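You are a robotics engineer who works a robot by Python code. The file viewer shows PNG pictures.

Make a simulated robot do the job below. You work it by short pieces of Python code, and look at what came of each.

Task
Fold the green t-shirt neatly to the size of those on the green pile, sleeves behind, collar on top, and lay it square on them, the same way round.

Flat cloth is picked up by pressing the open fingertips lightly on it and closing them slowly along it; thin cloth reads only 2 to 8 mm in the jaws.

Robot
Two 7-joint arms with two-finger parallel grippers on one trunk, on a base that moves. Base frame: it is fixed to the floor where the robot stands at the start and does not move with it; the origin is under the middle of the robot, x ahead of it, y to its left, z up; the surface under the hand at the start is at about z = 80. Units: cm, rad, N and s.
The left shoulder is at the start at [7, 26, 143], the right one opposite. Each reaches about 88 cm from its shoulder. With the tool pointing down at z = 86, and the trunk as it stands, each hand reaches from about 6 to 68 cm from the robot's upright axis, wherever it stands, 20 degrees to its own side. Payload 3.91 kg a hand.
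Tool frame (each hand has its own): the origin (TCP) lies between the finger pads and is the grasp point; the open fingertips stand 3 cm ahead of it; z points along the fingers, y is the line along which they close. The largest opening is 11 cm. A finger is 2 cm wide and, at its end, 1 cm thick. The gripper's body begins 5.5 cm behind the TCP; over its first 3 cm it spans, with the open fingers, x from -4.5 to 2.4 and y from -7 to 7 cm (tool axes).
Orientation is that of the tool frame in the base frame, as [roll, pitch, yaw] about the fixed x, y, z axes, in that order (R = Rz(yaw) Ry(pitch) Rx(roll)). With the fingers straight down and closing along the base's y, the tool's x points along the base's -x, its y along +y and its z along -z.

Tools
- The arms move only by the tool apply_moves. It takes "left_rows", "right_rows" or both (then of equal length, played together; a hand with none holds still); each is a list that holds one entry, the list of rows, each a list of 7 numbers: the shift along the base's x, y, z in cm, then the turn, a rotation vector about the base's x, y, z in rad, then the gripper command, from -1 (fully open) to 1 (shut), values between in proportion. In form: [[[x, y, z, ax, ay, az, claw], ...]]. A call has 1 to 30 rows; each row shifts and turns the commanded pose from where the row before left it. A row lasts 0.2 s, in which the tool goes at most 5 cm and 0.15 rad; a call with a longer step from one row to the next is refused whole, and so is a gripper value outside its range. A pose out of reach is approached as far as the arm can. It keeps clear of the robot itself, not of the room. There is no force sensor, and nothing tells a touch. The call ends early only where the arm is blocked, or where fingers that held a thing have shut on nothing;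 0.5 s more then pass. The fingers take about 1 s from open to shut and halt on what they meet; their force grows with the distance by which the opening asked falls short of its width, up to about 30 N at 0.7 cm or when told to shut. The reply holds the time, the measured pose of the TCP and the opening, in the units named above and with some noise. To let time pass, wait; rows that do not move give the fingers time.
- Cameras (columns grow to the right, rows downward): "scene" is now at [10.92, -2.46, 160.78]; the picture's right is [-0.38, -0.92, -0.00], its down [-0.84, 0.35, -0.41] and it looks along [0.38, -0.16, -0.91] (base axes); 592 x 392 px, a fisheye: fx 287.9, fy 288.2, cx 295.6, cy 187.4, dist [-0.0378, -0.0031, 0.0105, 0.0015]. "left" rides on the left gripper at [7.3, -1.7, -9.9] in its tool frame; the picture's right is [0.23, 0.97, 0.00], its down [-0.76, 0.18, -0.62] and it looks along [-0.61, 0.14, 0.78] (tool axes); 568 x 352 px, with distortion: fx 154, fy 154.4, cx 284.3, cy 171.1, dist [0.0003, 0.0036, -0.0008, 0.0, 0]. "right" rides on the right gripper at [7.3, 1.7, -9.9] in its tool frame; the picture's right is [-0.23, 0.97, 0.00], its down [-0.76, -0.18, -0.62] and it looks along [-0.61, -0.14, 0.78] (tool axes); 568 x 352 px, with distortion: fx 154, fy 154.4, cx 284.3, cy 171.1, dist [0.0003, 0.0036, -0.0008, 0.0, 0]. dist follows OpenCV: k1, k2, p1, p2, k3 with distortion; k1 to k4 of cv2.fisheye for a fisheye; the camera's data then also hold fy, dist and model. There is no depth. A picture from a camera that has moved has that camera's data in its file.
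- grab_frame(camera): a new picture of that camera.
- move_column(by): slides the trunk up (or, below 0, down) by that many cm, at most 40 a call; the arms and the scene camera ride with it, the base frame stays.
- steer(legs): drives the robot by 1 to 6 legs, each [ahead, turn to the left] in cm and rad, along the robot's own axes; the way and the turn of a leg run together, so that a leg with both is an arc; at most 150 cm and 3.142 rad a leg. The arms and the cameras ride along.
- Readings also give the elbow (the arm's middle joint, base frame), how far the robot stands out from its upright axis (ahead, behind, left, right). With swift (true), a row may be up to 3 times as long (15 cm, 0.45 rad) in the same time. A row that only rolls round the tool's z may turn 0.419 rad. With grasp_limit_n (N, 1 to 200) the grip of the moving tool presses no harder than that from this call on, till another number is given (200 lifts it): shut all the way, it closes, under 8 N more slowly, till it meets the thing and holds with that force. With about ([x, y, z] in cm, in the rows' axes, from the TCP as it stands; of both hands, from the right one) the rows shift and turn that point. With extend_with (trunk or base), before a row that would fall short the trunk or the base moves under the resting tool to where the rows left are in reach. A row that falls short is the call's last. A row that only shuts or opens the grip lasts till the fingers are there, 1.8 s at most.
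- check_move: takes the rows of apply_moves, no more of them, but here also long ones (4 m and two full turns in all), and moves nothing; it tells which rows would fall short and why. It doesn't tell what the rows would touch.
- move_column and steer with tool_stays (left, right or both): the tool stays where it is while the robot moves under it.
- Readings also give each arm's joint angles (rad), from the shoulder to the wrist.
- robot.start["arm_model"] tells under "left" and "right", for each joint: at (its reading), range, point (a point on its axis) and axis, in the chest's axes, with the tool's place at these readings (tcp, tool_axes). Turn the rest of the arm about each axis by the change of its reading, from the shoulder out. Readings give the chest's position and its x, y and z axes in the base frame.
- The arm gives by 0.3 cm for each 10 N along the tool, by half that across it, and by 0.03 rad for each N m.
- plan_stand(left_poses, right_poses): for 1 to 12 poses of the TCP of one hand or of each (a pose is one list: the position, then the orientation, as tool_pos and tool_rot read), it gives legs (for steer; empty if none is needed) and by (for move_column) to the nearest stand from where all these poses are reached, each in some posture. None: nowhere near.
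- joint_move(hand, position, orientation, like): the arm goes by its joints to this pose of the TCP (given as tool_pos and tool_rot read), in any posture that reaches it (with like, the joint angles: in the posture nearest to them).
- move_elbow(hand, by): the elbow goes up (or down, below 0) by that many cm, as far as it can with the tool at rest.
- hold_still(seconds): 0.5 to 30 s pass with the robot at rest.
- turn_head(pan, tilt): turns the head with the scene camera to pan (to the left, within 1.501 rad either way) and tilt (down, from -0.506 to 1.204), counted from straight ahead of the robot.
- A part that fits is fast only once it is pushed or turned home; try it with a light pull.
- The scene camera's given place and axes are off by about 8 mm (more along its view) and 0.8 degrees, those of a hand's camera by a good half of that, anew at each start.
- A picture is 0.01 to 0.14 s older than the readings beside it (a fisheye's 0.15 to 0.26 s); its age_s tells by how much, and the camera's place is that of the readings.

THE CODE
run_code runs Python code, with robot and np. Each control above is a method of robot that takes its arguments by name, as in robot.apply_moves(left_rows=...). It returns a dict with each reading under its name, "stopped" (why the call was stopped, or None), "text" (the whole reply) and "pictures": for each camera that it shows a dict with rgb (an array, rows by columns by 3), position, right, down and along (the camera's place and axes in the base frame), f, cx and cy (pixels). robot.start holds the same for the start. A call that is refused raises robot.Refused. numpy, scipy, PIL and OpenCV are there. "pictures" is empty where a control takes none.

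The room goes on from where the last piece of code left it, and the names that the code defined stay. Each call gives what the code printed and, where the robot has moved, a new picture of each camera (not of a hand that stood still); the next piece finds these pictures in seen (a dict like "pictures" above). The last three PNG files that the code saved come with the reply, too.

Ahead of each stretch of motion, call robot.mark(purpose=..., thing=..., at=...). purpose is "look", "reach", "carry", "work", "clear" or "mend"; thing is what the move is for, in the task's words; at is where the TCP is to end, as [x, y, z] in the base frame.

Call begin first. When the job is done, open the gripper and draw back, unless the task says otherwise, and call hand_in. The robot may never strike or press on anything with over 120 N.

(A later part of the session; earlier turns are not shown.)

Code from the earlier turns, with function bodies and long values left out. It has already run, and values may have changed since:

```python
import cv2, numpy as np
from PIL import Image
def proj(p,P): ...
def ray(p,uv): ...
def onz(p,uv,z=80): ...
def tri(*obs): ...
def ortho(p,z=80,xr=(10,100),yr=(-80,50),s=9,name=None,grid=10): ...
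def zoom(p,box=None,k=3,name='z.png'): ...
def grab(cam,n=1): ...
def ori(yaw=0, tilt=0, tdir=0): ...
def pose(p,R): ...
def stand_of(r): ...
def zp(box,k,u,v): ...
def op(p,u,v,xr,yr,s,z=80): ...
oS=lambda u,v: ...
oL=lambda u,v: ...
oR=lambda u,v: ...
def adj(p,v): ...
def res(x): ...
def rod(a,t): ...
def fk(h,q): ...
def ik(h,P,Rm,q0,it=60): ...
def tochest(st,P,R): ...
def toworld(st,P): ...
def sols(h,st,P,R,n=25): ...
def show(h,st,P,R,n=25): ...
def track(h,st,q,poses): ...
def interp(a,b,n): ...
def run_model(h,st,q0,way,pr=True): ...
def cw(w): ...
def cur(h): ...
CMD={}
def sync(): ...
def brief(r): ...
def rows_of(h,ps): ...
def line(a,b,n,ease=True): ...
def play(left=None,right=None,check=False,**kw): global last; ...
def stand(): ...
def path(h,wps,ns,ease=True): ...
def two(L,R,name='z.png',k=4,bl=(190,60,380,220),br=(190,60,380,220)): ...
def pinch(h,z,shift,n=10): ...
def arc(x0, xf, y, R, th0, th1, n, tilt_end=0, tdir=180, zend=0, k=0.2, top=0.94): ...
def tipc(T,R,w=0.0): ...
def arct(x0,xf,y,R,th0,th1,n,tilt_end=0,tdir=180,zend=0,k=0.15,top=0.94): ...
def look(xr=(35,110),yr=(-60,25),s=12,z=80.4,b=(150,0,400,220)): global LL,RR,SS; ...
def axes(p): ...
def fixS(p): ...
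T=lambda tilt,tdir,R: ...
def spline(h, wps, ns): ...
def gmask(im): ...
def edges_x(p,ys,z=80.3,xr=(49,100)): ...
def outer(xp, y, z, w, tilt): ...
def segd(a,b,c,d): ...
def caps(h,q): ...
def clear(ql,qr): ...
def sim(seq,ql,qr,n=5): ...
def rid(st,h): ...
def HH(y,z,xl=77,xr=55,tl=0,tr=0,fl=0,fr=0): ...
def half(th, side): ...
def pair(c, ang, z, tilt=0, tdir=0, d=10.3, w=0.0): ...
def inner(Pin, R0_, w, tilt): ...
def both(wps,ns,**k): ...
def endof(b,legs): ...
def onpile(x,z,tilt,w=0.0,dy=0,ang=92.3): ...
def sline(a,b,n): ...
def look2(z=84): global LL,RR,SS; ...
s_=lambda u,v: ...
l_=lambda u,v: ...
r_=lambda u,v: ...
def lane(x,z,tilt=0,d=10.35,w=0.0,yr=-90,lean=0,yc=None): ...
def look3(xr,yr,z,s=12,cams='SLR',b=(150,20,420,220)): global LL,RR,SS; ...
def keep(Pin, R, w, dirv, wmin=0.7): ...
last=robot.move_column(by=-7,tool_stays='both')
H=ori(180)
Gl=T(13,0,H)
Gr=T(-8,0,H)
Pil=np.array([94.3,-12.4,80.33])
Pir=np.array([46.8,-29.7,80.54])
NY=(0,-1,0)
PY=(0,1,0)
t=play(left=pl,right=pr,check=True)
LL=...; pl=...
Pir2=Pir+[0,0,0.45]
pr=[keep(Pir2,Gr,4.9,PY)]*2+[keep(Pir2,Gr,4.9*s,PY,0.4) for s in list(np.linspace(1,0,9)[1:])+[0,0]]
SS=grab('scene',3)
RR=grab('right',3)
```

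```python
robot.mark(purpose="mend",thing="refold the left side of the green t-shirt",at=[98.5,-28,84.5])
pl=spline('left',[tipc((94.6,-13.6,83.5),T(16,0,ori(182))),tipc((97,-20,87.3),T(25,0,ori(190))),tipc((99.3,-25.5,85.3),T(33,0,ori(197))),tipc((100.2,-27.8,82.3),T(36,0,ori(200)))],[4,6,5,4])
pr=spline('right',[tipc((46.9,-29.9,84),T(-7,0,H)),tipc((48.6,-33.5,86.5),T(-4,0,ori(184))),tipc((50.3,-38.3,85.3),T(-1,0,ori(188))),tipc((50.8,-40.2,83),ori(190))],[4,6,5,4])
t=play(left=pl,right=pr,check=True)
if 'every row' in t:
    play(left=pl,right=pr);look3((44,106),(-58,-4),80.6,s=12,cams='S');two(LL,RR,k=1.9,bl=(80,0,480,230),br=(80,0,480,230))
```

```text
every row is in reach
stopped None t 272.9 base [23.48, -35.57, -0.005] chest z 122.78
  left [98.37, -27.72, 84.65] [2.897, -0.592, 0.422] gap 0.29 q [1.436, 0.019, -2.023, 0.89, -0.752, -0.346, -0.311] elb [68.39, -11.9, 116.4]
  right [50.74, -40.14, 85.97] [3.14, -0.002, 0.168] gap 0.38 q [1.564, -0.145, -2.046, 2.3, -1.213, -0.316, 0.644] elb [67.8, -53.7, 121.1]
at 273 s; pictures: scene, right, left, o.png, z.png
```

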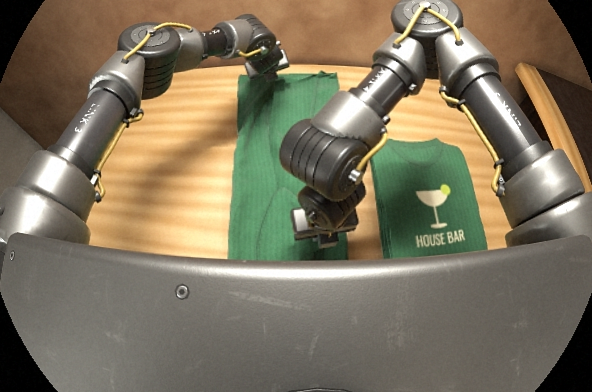

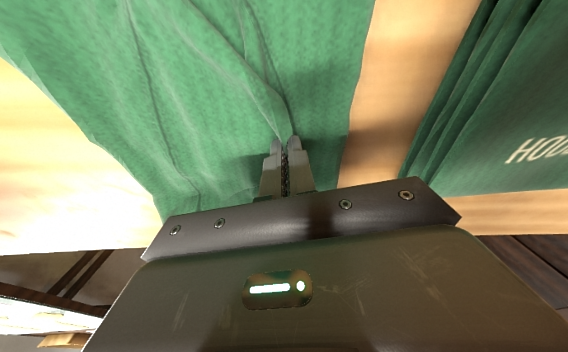

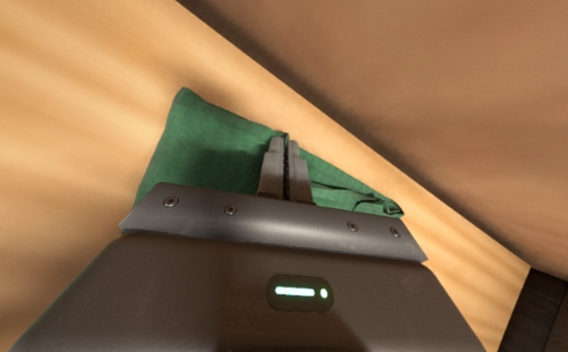

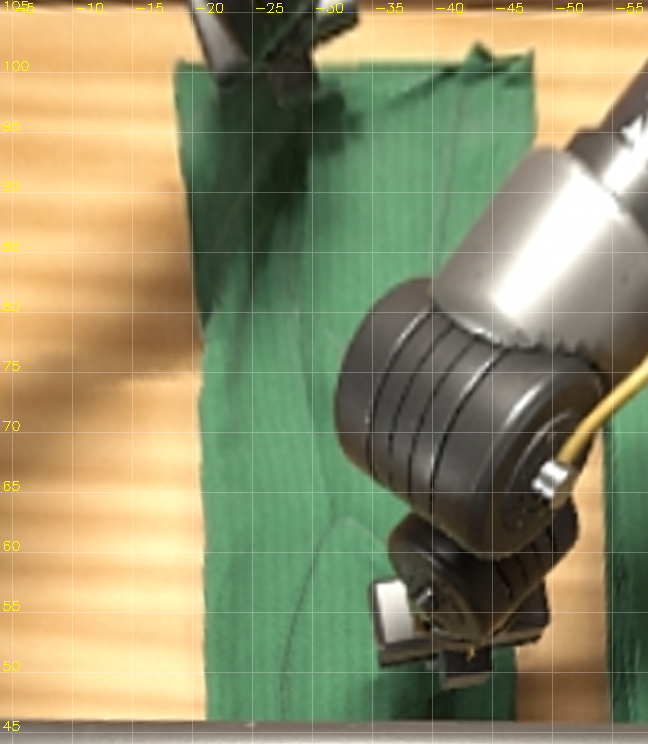

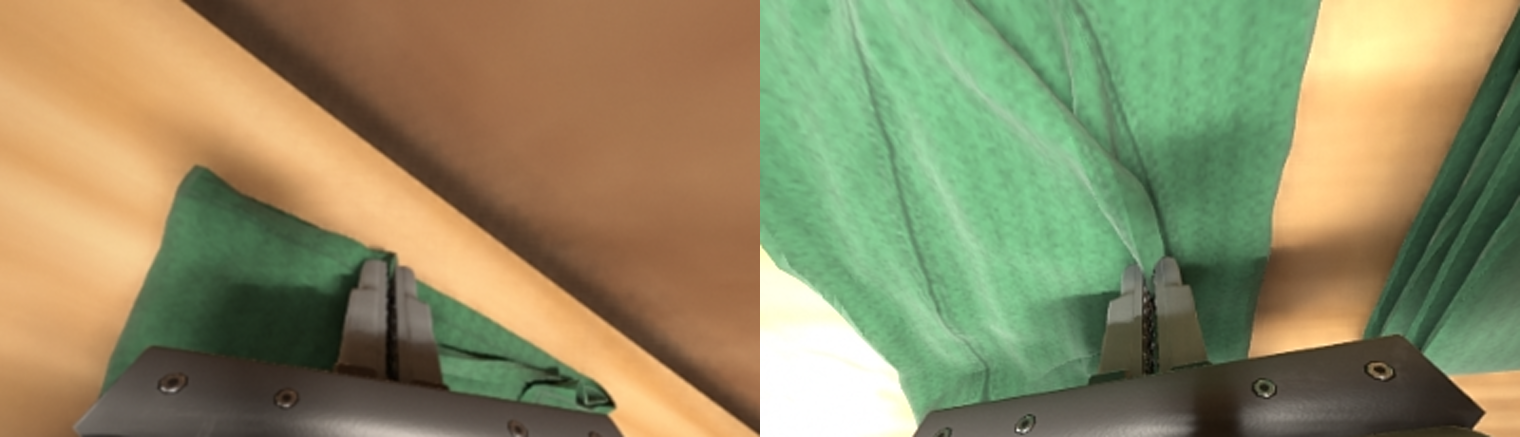

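```python
look3((30,108),(-60,-8),80.8,s=11,cams='SLR',b=(0,0,568,352))
Image.fromarray(SS['rgb']).resize((1184,784),Image.LANCZOS).save('s.png')
brief(last)
```

```text
stopped None t 272.9 base [23.48, -35.57, -0.005] chest z 122.78
  left [98.37, -27.72, 84.65] [2.897, -0.592, 0.422] gap 0.29 q [1.436, 0.019, -2.023, 0.89, -0.752, -0.346, -0.311] elb [68.39, -11.9, 116.4]
  right [50.74, -40.14, 85.97] [3.14, -0.002, 0.168] gap 0.38 q [1.564, -0.145, -2.046, 2.3, -1.213, -0.316, 0.644] elb [67.8, -53.7, 121.1]
at 273 s; pictures: o.png, s.png
```

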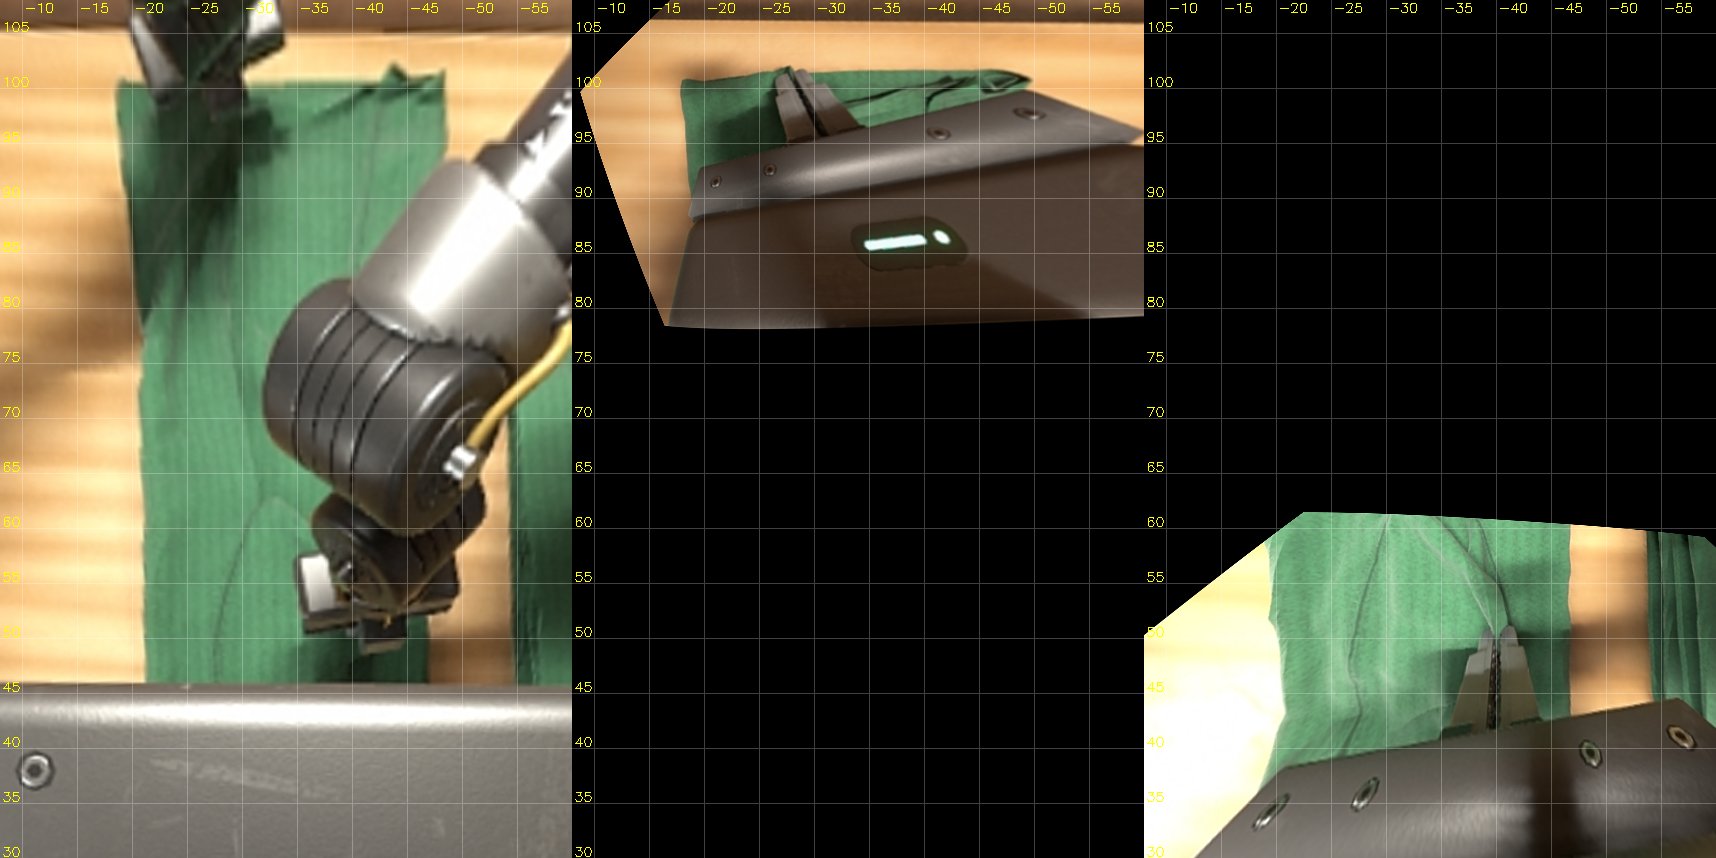

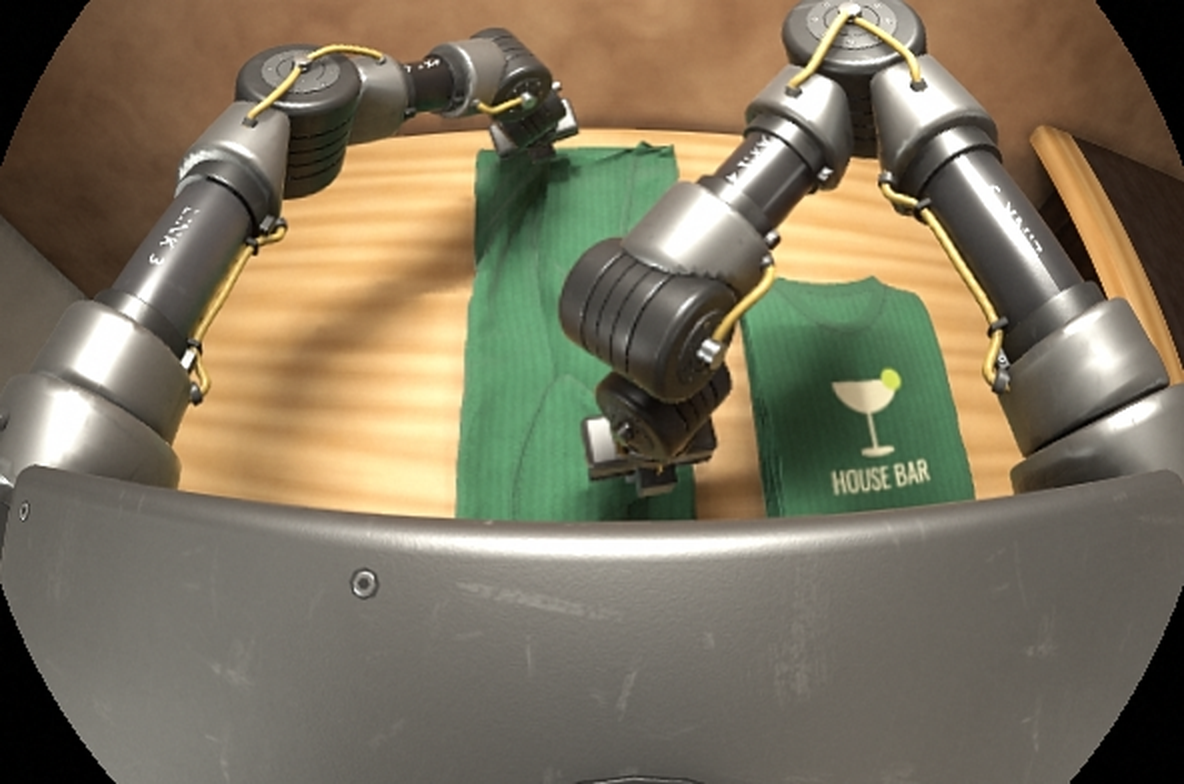

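```python
R=CMD['left'][1]
wps=[tipc((100.2,-30.0,82.6),R),tipc((100.2,-32.0,82.0),R)]
Lp=spline('left',wps,[3,3])
t=play(left=Lp,check=True)
if 'every row' in t:
    robot.mark(purpose='mend',thing='left flap of the green t-shirt',at=list(Lp[-1][0]))
    play(left=Lp)
    look3((30,108),(-60,-8),80.8,s=11,cams='SL',b=(100,0,500,260))
```

```text
every row is in reach
stopped None t 274.6 base [23.48, -35.57, -0.005] chest z 122.77
  left [98.38, -32.04, 84.42] [2.897, -0.592, 0.421] gap 0.29 q [1.405, -0.103, -2.011, 0.737, -0.773, -0.318, -0.326] elb [67.6, -16.5, 115.3]
  right [50.75, -40.15, 85.99] [3.14, -0.002, 0.168] gap 0.38 q [1.564, -0.145, -2.044, 2.3, -1.213, -0.314, 0.644] elb [67.8, -53.7, 121.1]
at 278 s; pictures: scene, left, o.png
```

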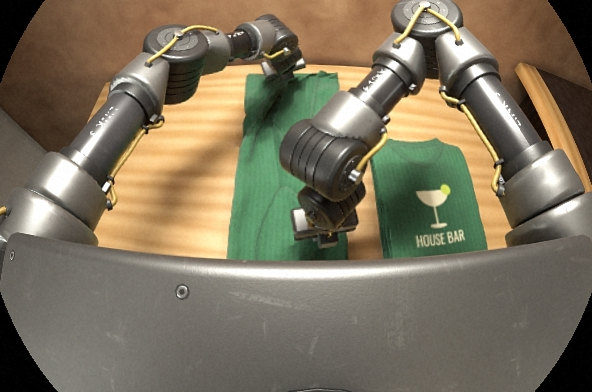

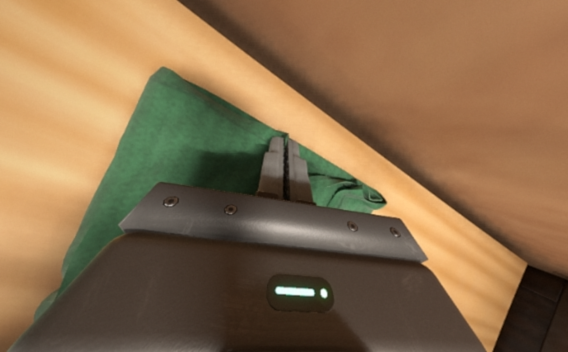

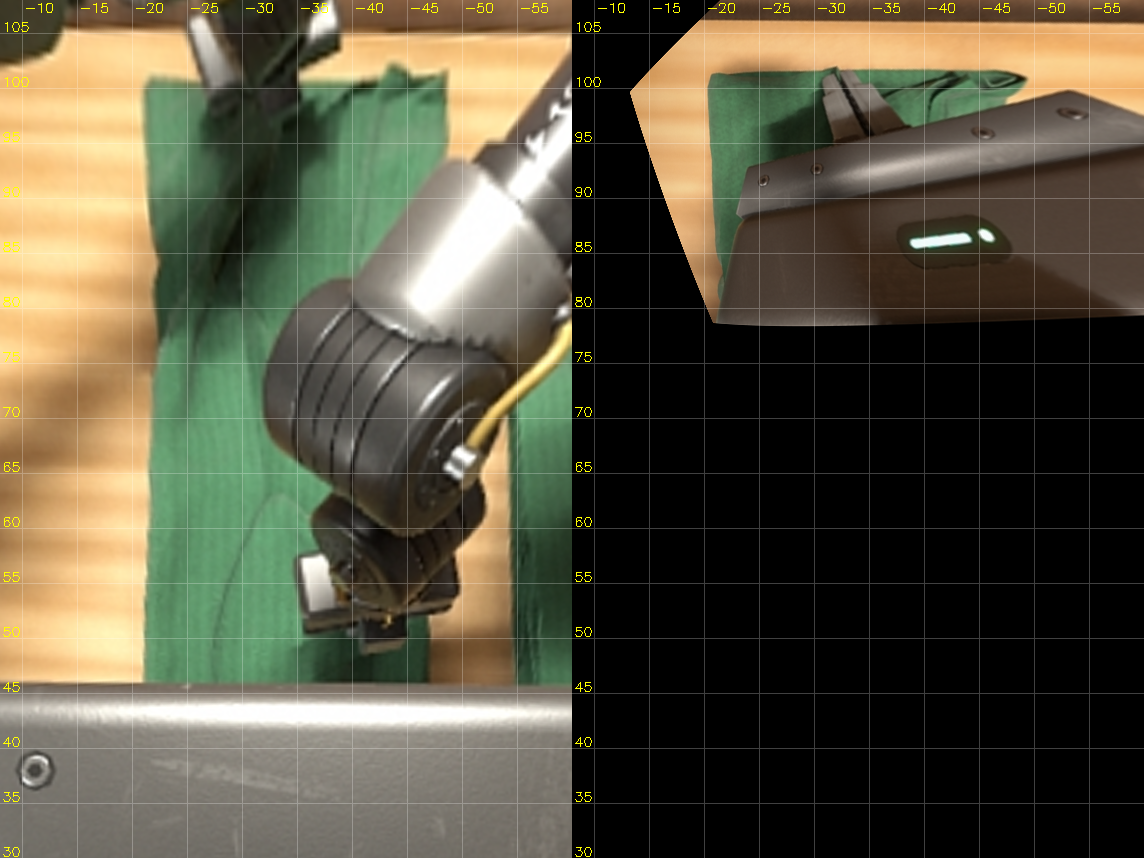

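```python
def tip(h): P,R,w=CMD[h];return P+3*R.as_matrix()[:,2]
def pad(h,dirv,w=0.5):
    P,R,_=CMD[h];yv=R.as_matrix()[:,1];yv=yv*np.sign(yv@np.array(dirv,float));return tip(h)+yv*w/2
RL=CMD['left'][1];RR_=CMD['right'][1]
pl=pad('left',PY,0.7);pr=pad('right',PY,0.7)
Lp=[keep(pl+[0,0,0.1*i],RL,w,PY) for i,w in enumerate([1.2,2.2,3.0,3.0])]
Rp=[keep(pr+np.array(d),RR_,w,PY) for d,w in zip([(0,-0.3,-0.3),(0,-0.5,-0.5),(0,-0.5,-0.5),(0,-0.5,-0.3)],[0.0,1.6,3.0,3.0])]
C0=dict(CMD)
CMD['left']=Lp[-1];CMD['right']=Rp[-1]
wl=[tipc((98.5,-33.5,87),RL,3.0),tipc((92,-26,91),T(20,0,ori(235)),4.0),tipc((89,-21,91),T(10,0,ori(270)),4.0)]
wr=[tipc((51.5,-42.5,88),RR_,3.0),tipc((70,-46,92),T(5,0,ori(140)),4.0),tipc((89,-47,91),T(10,0,ori(90)),4.0)]
l2=spline('left',wl,[3,7,7]);r2=spline('right',wr,[3,7,7])
CMD.update(C0)
Lp+=l2;Rp+=r2
t=play(left=Lp,right=Rp,check=True)
```

```text
every row is in reach
(seq, ql, qr, n=5)
at 280 s; pictures: scene
```

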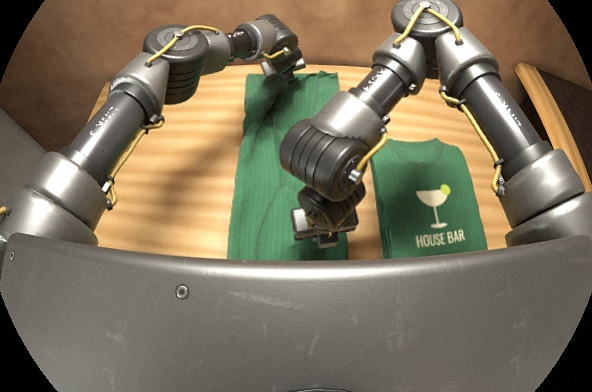

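```python
robot.mark(purpose='clear',thing='left flap and sleeve of the green t-shirt',at=list(Rp[-1][0]))
play(left=Lp,right=Rp)
look3((44,108),(-56,-12),80.8,s=13,cams='SLR',b=(100,0,500,260))
```

```text
stopped None t 285.5 base [23.48, -35.57, -0.005] chest z 122.83
  left [88.49, -20.96, 93.97] [2.964, -0.007, 1.567] gap 3.94 q [1.655, 0.232, -1.864, 1.239, -1.25, 0.01, 1.025] elb [68.5, -4.0, 125.1]
  right [88.46, -46.88, 93.94] [-2.965, -0.002, -1.574] gap 4.09 q [1.702, 0.12, -1.986, 1.197, -1.162, 0.105, 1.107] elb [68.4, -63.6, 126.5]
at 286 s; pictures: scene, right, left, o.png
```

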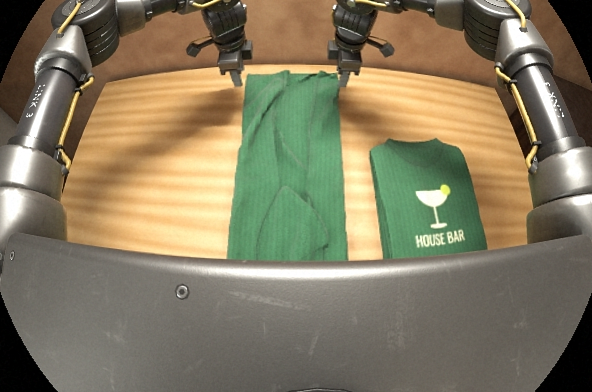

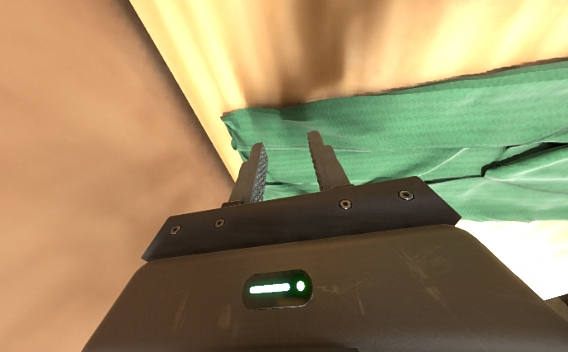

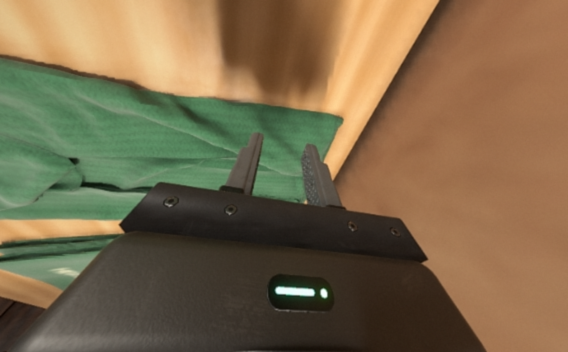

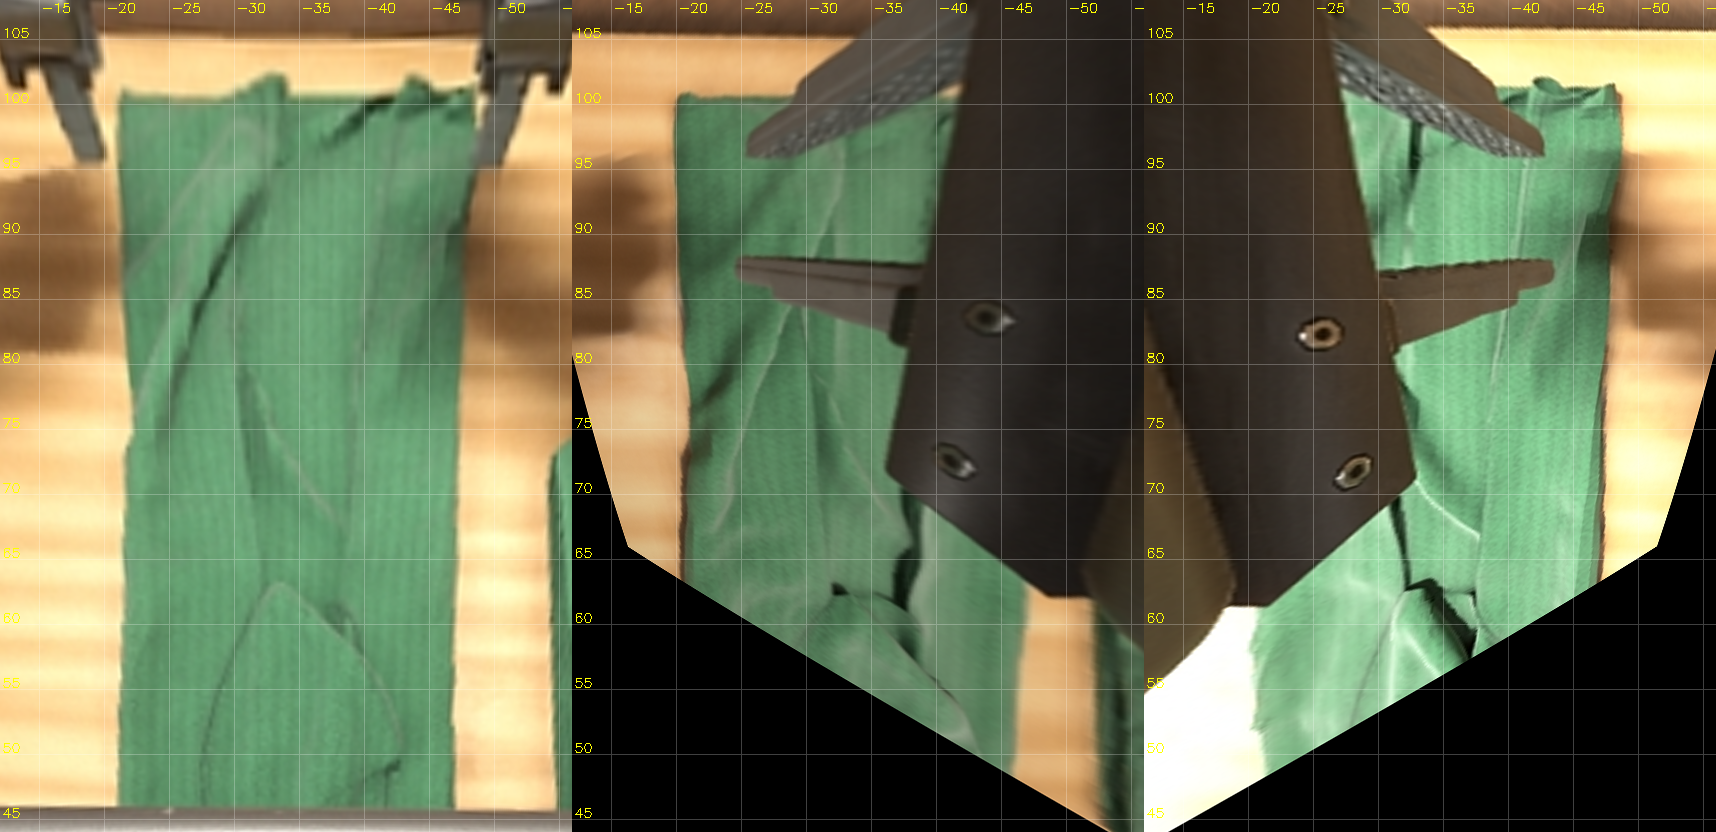

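```python
SS=grab('scene',8)
im=ortho(fixS(SS),z=80.8,xr=(44,108),yr=(-54,-14),s=16,grid=5)
g=im.astype(float)
import scipy.ndimage as ndi
hp=g-ndi.gaussian_filter(g,(14,14,0))
e=np.clip(g+2.2*hp,0,255).astype(np.uint8)
Image.fromarray(np.hstack([im,e])).save('o.png')
zoom(RR,(200,50,568,230),5,'z1.png');zoom(LL,(0,50,370,230),5,'z2.png')
```

```text
at 286 s; pictures: o.png, z1.png, z2.png
```

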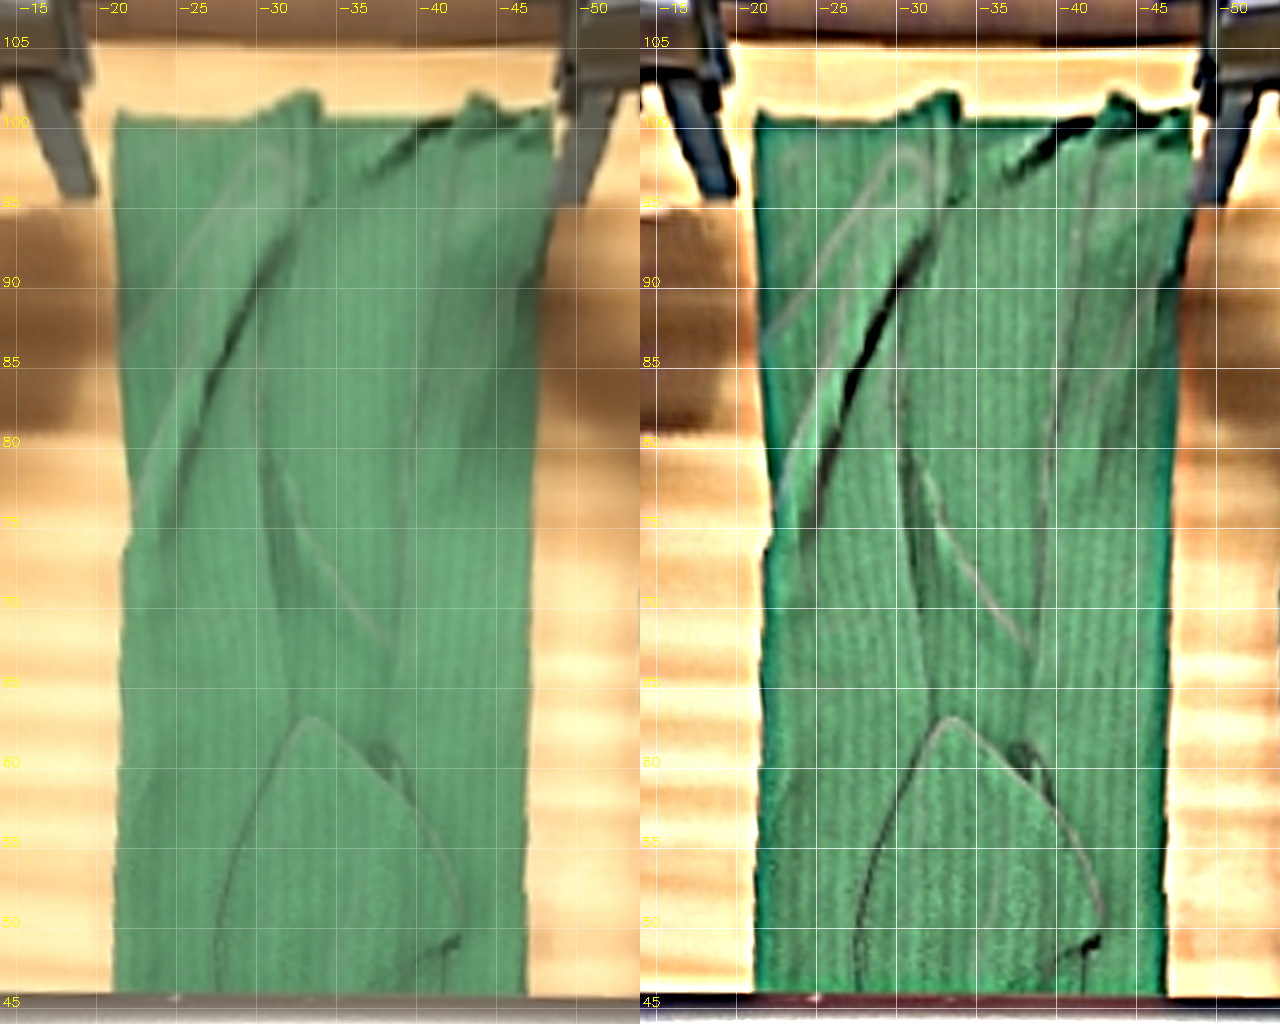

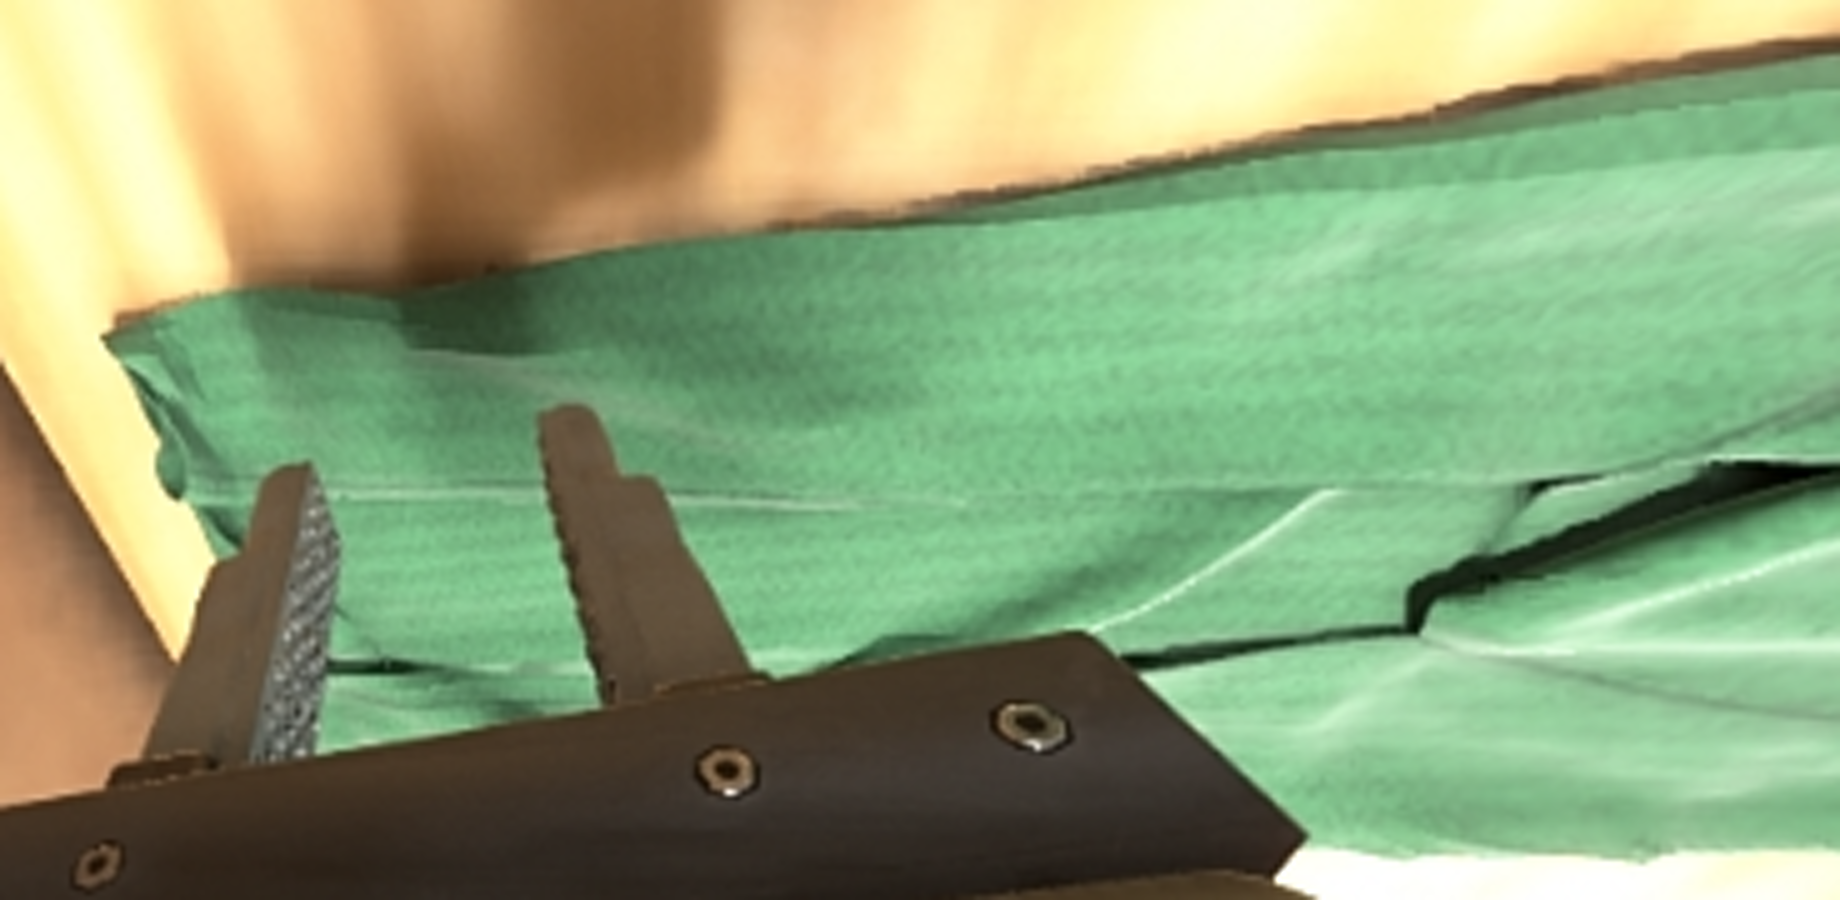

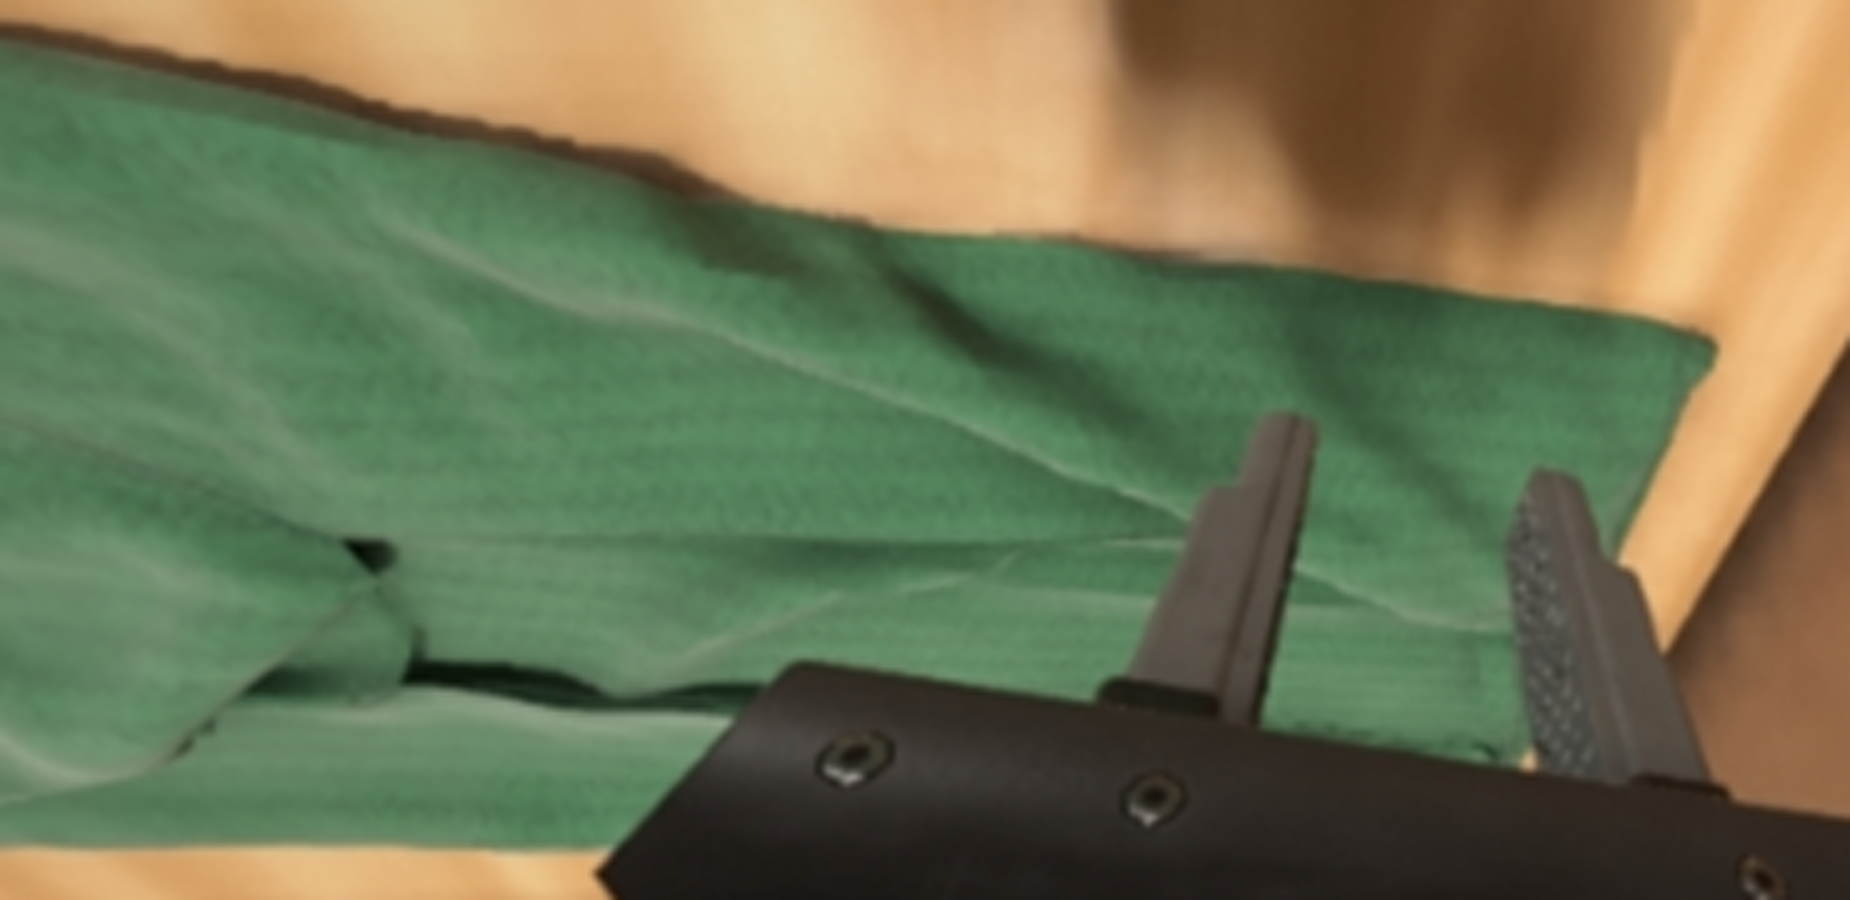

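```python
ql=np.array(last['left_joint angles']);qr=np.array(last['right_joint angles'])
print(stand())
def pose6(p): return list(np.round(p[0],2))+list(np.round(p[1].as_euler('xyz'),4))
for bx,tr in[(27,-20.2),(27,-23),(28.5,-22)]:
    st=(bx,-35.57,0,tr);print('---',st)
    l0=(CMD['left'][0]+[bx-23.48,0,tr+20.2],CMD['left'][1]);r0=(CMD['right'][0]+[bx-23.48,0,tr+20.2],CMD['right'][1])
    seq=[(st,l0,r0),(st,l0,tipc((94,-43,80.5),ori(168))),(st,l0,tipc((94.5,-38,82.5),ori(175))),
         (st,tipc((96.5,-26,80.3),ori(-90)),tipc((96.5,-42.5,80.3),ori(90)))]
    sim(seq,ql,qr)
print(robot.plan_stand(left_poses=[pose6(tipc((96.5,-26,80.3),ori(-90)))],right_poses=[pose6(tipc((96.5,-42.5,80.3),ori(90))),pose6(tipc((94.5,-38,82.5),ori(175)))])['text'])
print({k:v for k,v in last.items() if 'stand' in k or 'out' in k})
```

```text
(23.48, -35.57, np.float64(-0.2864788975654116), -20.17)
--- (27, -35.57, 0, -20.2)
[ 27 -36   0 -20] [ 92 -21  94] err 0.0 0.0 clr [14.5 27.5] L [ 1.7  0.2 -1.9  1.2 -1.2  0.   1. ] R [ 1.7  0.1 -2.   1.2 -1.2  0.1  1.1] ez 125 127
[ 27 -36   0 -20] [ 92 -21  94] err 0.0 0.2 clr [ 8.6 23.8] L [ 1.7  0.2 -1.9  1.2 -1.2  0.   1. ] R [ 1.4 -0.3 -2.5  0.4 -1.   0.8 -0.4] ez 125 116
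[ 27 -36   0 -20] [ 92 -21  94] err 0.0 1.5 clr [ 3.9 22.5] L [ 1.7  0.2 -1.9  1.2 -1.2  0.   1. ] R [ 1.4 -0.4 -2.5  0.3 -1.   0.8 -0.5] ez 125 116
[ 27 -36   0 -20] [ 96 -26  83] err 2.0 3.1 clr [ 1.3 24. ] L [ 1.5 -0.2 -2.5  0.5 -0.8  0.7  1.1] R [ 1.5 -0.2 -2.5  0.6 -0.8  0.7  1.1] ez 117 118
--- (27, -35.57, 0, -23)
[ 27 -36   0 -23] [ 92 -21  91] err 0.0 0.0 clr [14.5 27.5] L [ 1.7  0.2 -1.9  1.2 -1.2  0.   1. ] R [ 1.7  0.1 -2.   1.2 -1.2  0.1  1.1] ez 122 124
[ 27 -36   0 -23] [ 92 -21  91] err 0.0 0.0 clr [ 8.8 24.9] L [ 1.7  0.2 -1.9  1.2 -1.2  0.   1. ] R [ 1.6 -0.2 -2.5  0.6 -0.9  0.7 -0.2] ez 122 117
[ 27 -36   0 -23] [ 92 -21  91] err 0.0 1.0 clr [ 3.8 23.3] L [ 1.7  0.2 -1.9  1.2 -1.2  0.   1. ] R [ 1.5 -0.3 -2.5  0.4 -1.   0.8 -0.4] ez 122 116
[ 27 -36   0 -23] [ 96 -26  83] err 1.1 2.2 clr [ 0.7 23.8] L [ 1.5 -0.2 -2.5  0.5 -0.9  0.8  1. ] R [ 1.5 -0.2 -2.5  0.5 -0.9  0.8  1.1] ez 115 116
--- (28.5, -35.57, 0, -22)
[ 28 -36   0 -22] [ 93 -21  92] err 0.0 0.0 clr [14.5 27.5] L [ 1.7  0.2 -1.9  1.2 -1.2  0.   1. ] R [ 1.7  0.1 -2.   1.2 -1.2  0.1  1.1] ez 123 125
[ 28 -36   0 -22] [ 93 -21  92] err 0.0 0.0 clr [ 9.3 25.4] L [ 1.7  0.2 -1.9  1.2 -1.2  0.   1. ] R [ 1.6 -0.2 -2.5  0.8 -0.9  0.6 -0.2] ez 123 119
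[ 28 -36   0 -22] [ 93 -21  92] err 0.0 0.1 clr [ 3.4 23.1] L [ 1.7  0.2 -1.9  1.2 -1.2  0.   1. ] R [ 1.5 -0.4 -2.5  0.4 -1.   0.8 -0.4] ez 123 117
[ 28 -36   0 -22] [ 96 -26  83] err 0.2 0.7 clr [-0.2 23.3] L [ 1.5 -0.2 -2.5  0.4 -1.   0.8  0.9] R [ 1.5 -0.3 -2.5  0.4 -1.   0.8  1. ] ez 115 115
legs: None
by: None
{"left joints allow a turn about the tool's z of": [4.363, -2.094], "right joints allow a turn about the tool's z of": [2.094, -4.363], 'stands out': [69.0, 28.0, 40.0, 36.0]}
at 286 s; pictures: scene
```

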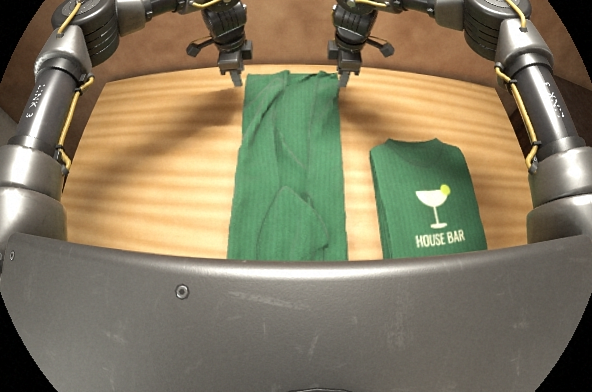

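```python
robot.mark(purpose='mend',thing='right flap of the green t-shirt',at=[93.2,-42,85.5])
last=robot.steer(legs=[[3.4,0.005]]);sync();brief(last)
RQ=T(15,-12,ori(168))
CMD['left']=(CMD['left'][0],CMD['left'][1],4.0);CMD['right']=(CMD['right'][0],CMD['right'][1],4.0)
Rp=spline('right',[tipc((93.8,-42.0,83.0),RQ,3.6)],[10])
t=play(right=Rp,check=True)
if 'every row' in t:
    play(right=Rp)
    look3((80,106),(-54,-28),80.8,s=24,cams='SR',b=(150,20,420,220))
```

```text
stopped None t 287.1 base [27.12, -35.47, -0.0] chest z 122.82
  left [91.86, -20.67, 93.92] [2.965, -0.007, 1.573] gap 3.94 q [1.655, 0.232, -1.864, 1.239, -1.25, 0.01, 1.026] elb [71.9, -3.8, 125.1]
  right [91.98, -46.58, 93.92] [-2.965, -0.002, -1.571] gap 4.09 q [1.702, 0.12, -1.986, 1.197, -1.162, 0.105, 1.107] elb [72.1, -63.4, 126.5]
every row is in reach
stopped None t 289.7 base [27.1, -35.47, -0.0] chest z 122.78
  left [91.85, -20.69, 93.91] [2.964, -0.007, 1.573] gap 3.94 q [1.655, 0.232, -1.864, 1.241, -1.25, 0.01, 1.026] elb [71.8, -3.8, 125.0]
  right [93.06, -41.9, 85.89] [3.14, -0.258, -0.204] gap 3.47 q [1.604, -0.091, -2.227, 1.018, -0.962, 0.101, -0.157] elb [71.8, -55.8, 122.1]
at 290 s; pictures: scene, right, left, o.png, z.png
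```

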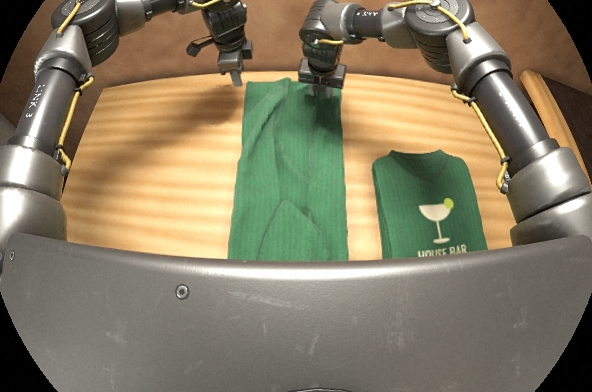

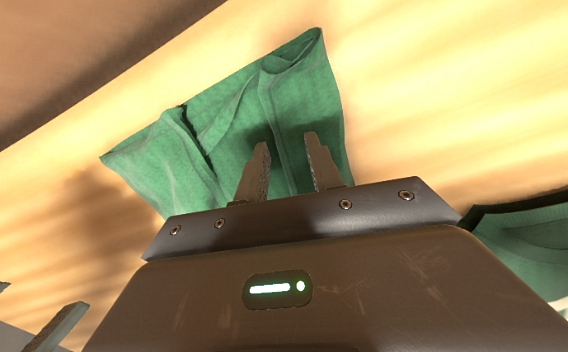

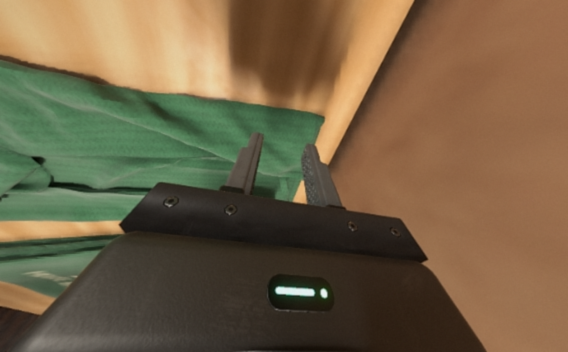

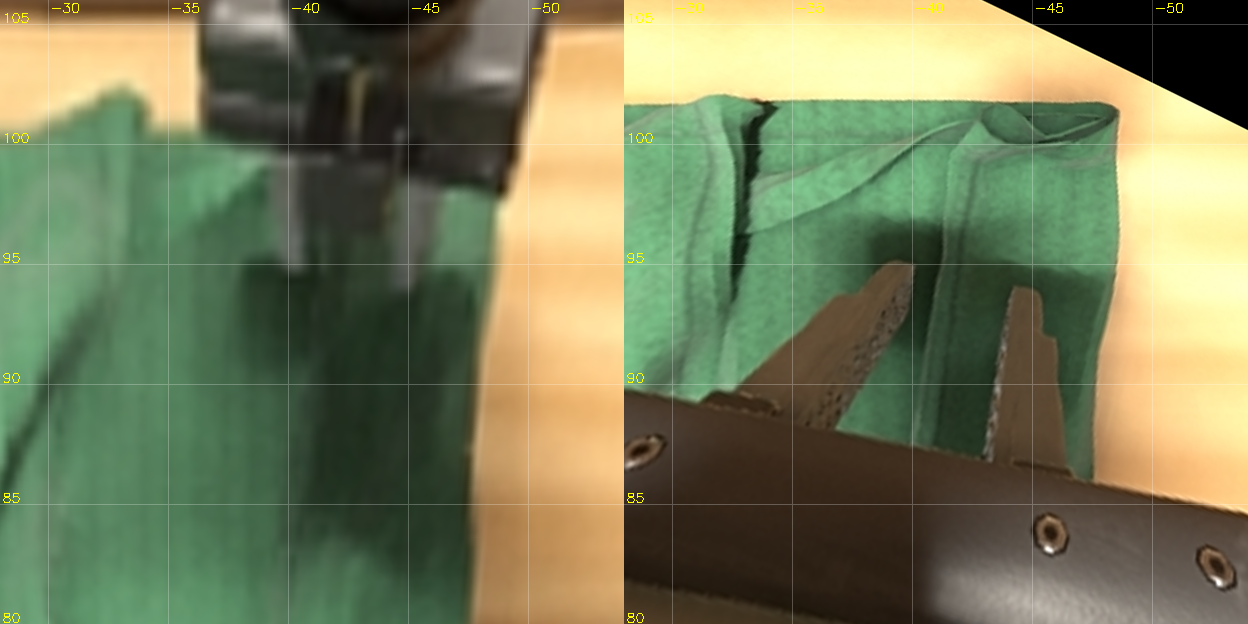

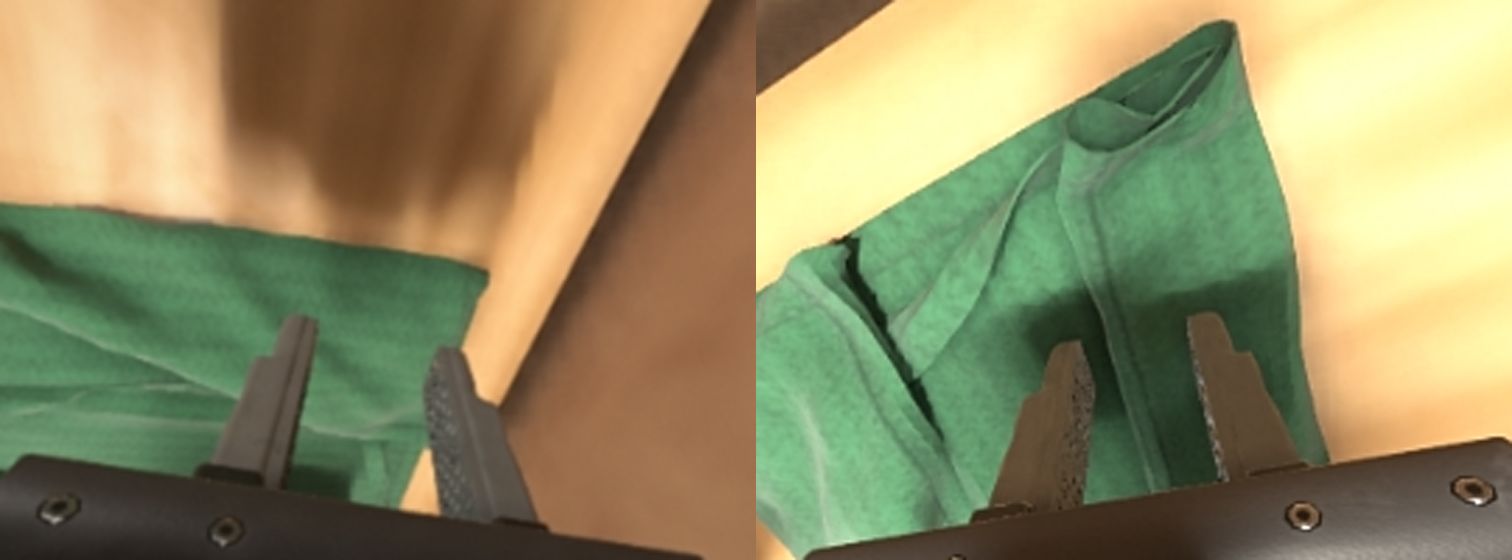

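```python
w0=3.6
a=tipc((94.0,-41.95,80.68),RQ,w0)
yv=RQ.as_matrix()[:,1];yv=yv*np.sign(-yv[1])
pA=np.array((94.0,-41.95,80.68))+yv*w0/2
Rp=sline(CMD['right'],a,4)+[keep(pA,RQ,w,NY,0.4) for w in np.linspace(w0,0,10)[1:]]
Rp+=[Rp[-1]]*2
e=Rp[-1];Rp+=line(e,(e[0]+[0,0.8,1.6],RQ,0.0),3)
t=play(right=Rp,check=True)
if 'every row' in t:
    robot.mark(purpose='mend',thing='right flap of the green t-shirt',at=list(Rp[-1][0]))
    play(right=Rp)
    look3((80,106),(-54,-28),80.8,s=24,cams='SR',b=(150,20,420,220))
```

```text
every row is in reach
stopped None t 294.3 base [27.1, -35.47, -0.0] chest z 122.87
  left [91.86, -20.67, 93.91] [2.964, -0.007, 1.573] gap 3.94 q [1.653, 0.232, -1.864, 1.241, -1.25, 0.009, 1.026] elb [71.8, -3.8, 125.1]
  right [92.99, -42.6, 85.14] [3.14, -0.264, -0.204] gap 0.23 q [1.573, -0.061, -2.175, 1.018, -0.99, 0.044, -0.197] elb [71.9, -56.8, 121.2]
at 294 s; pictures: scene, right, o.png, z.png
```

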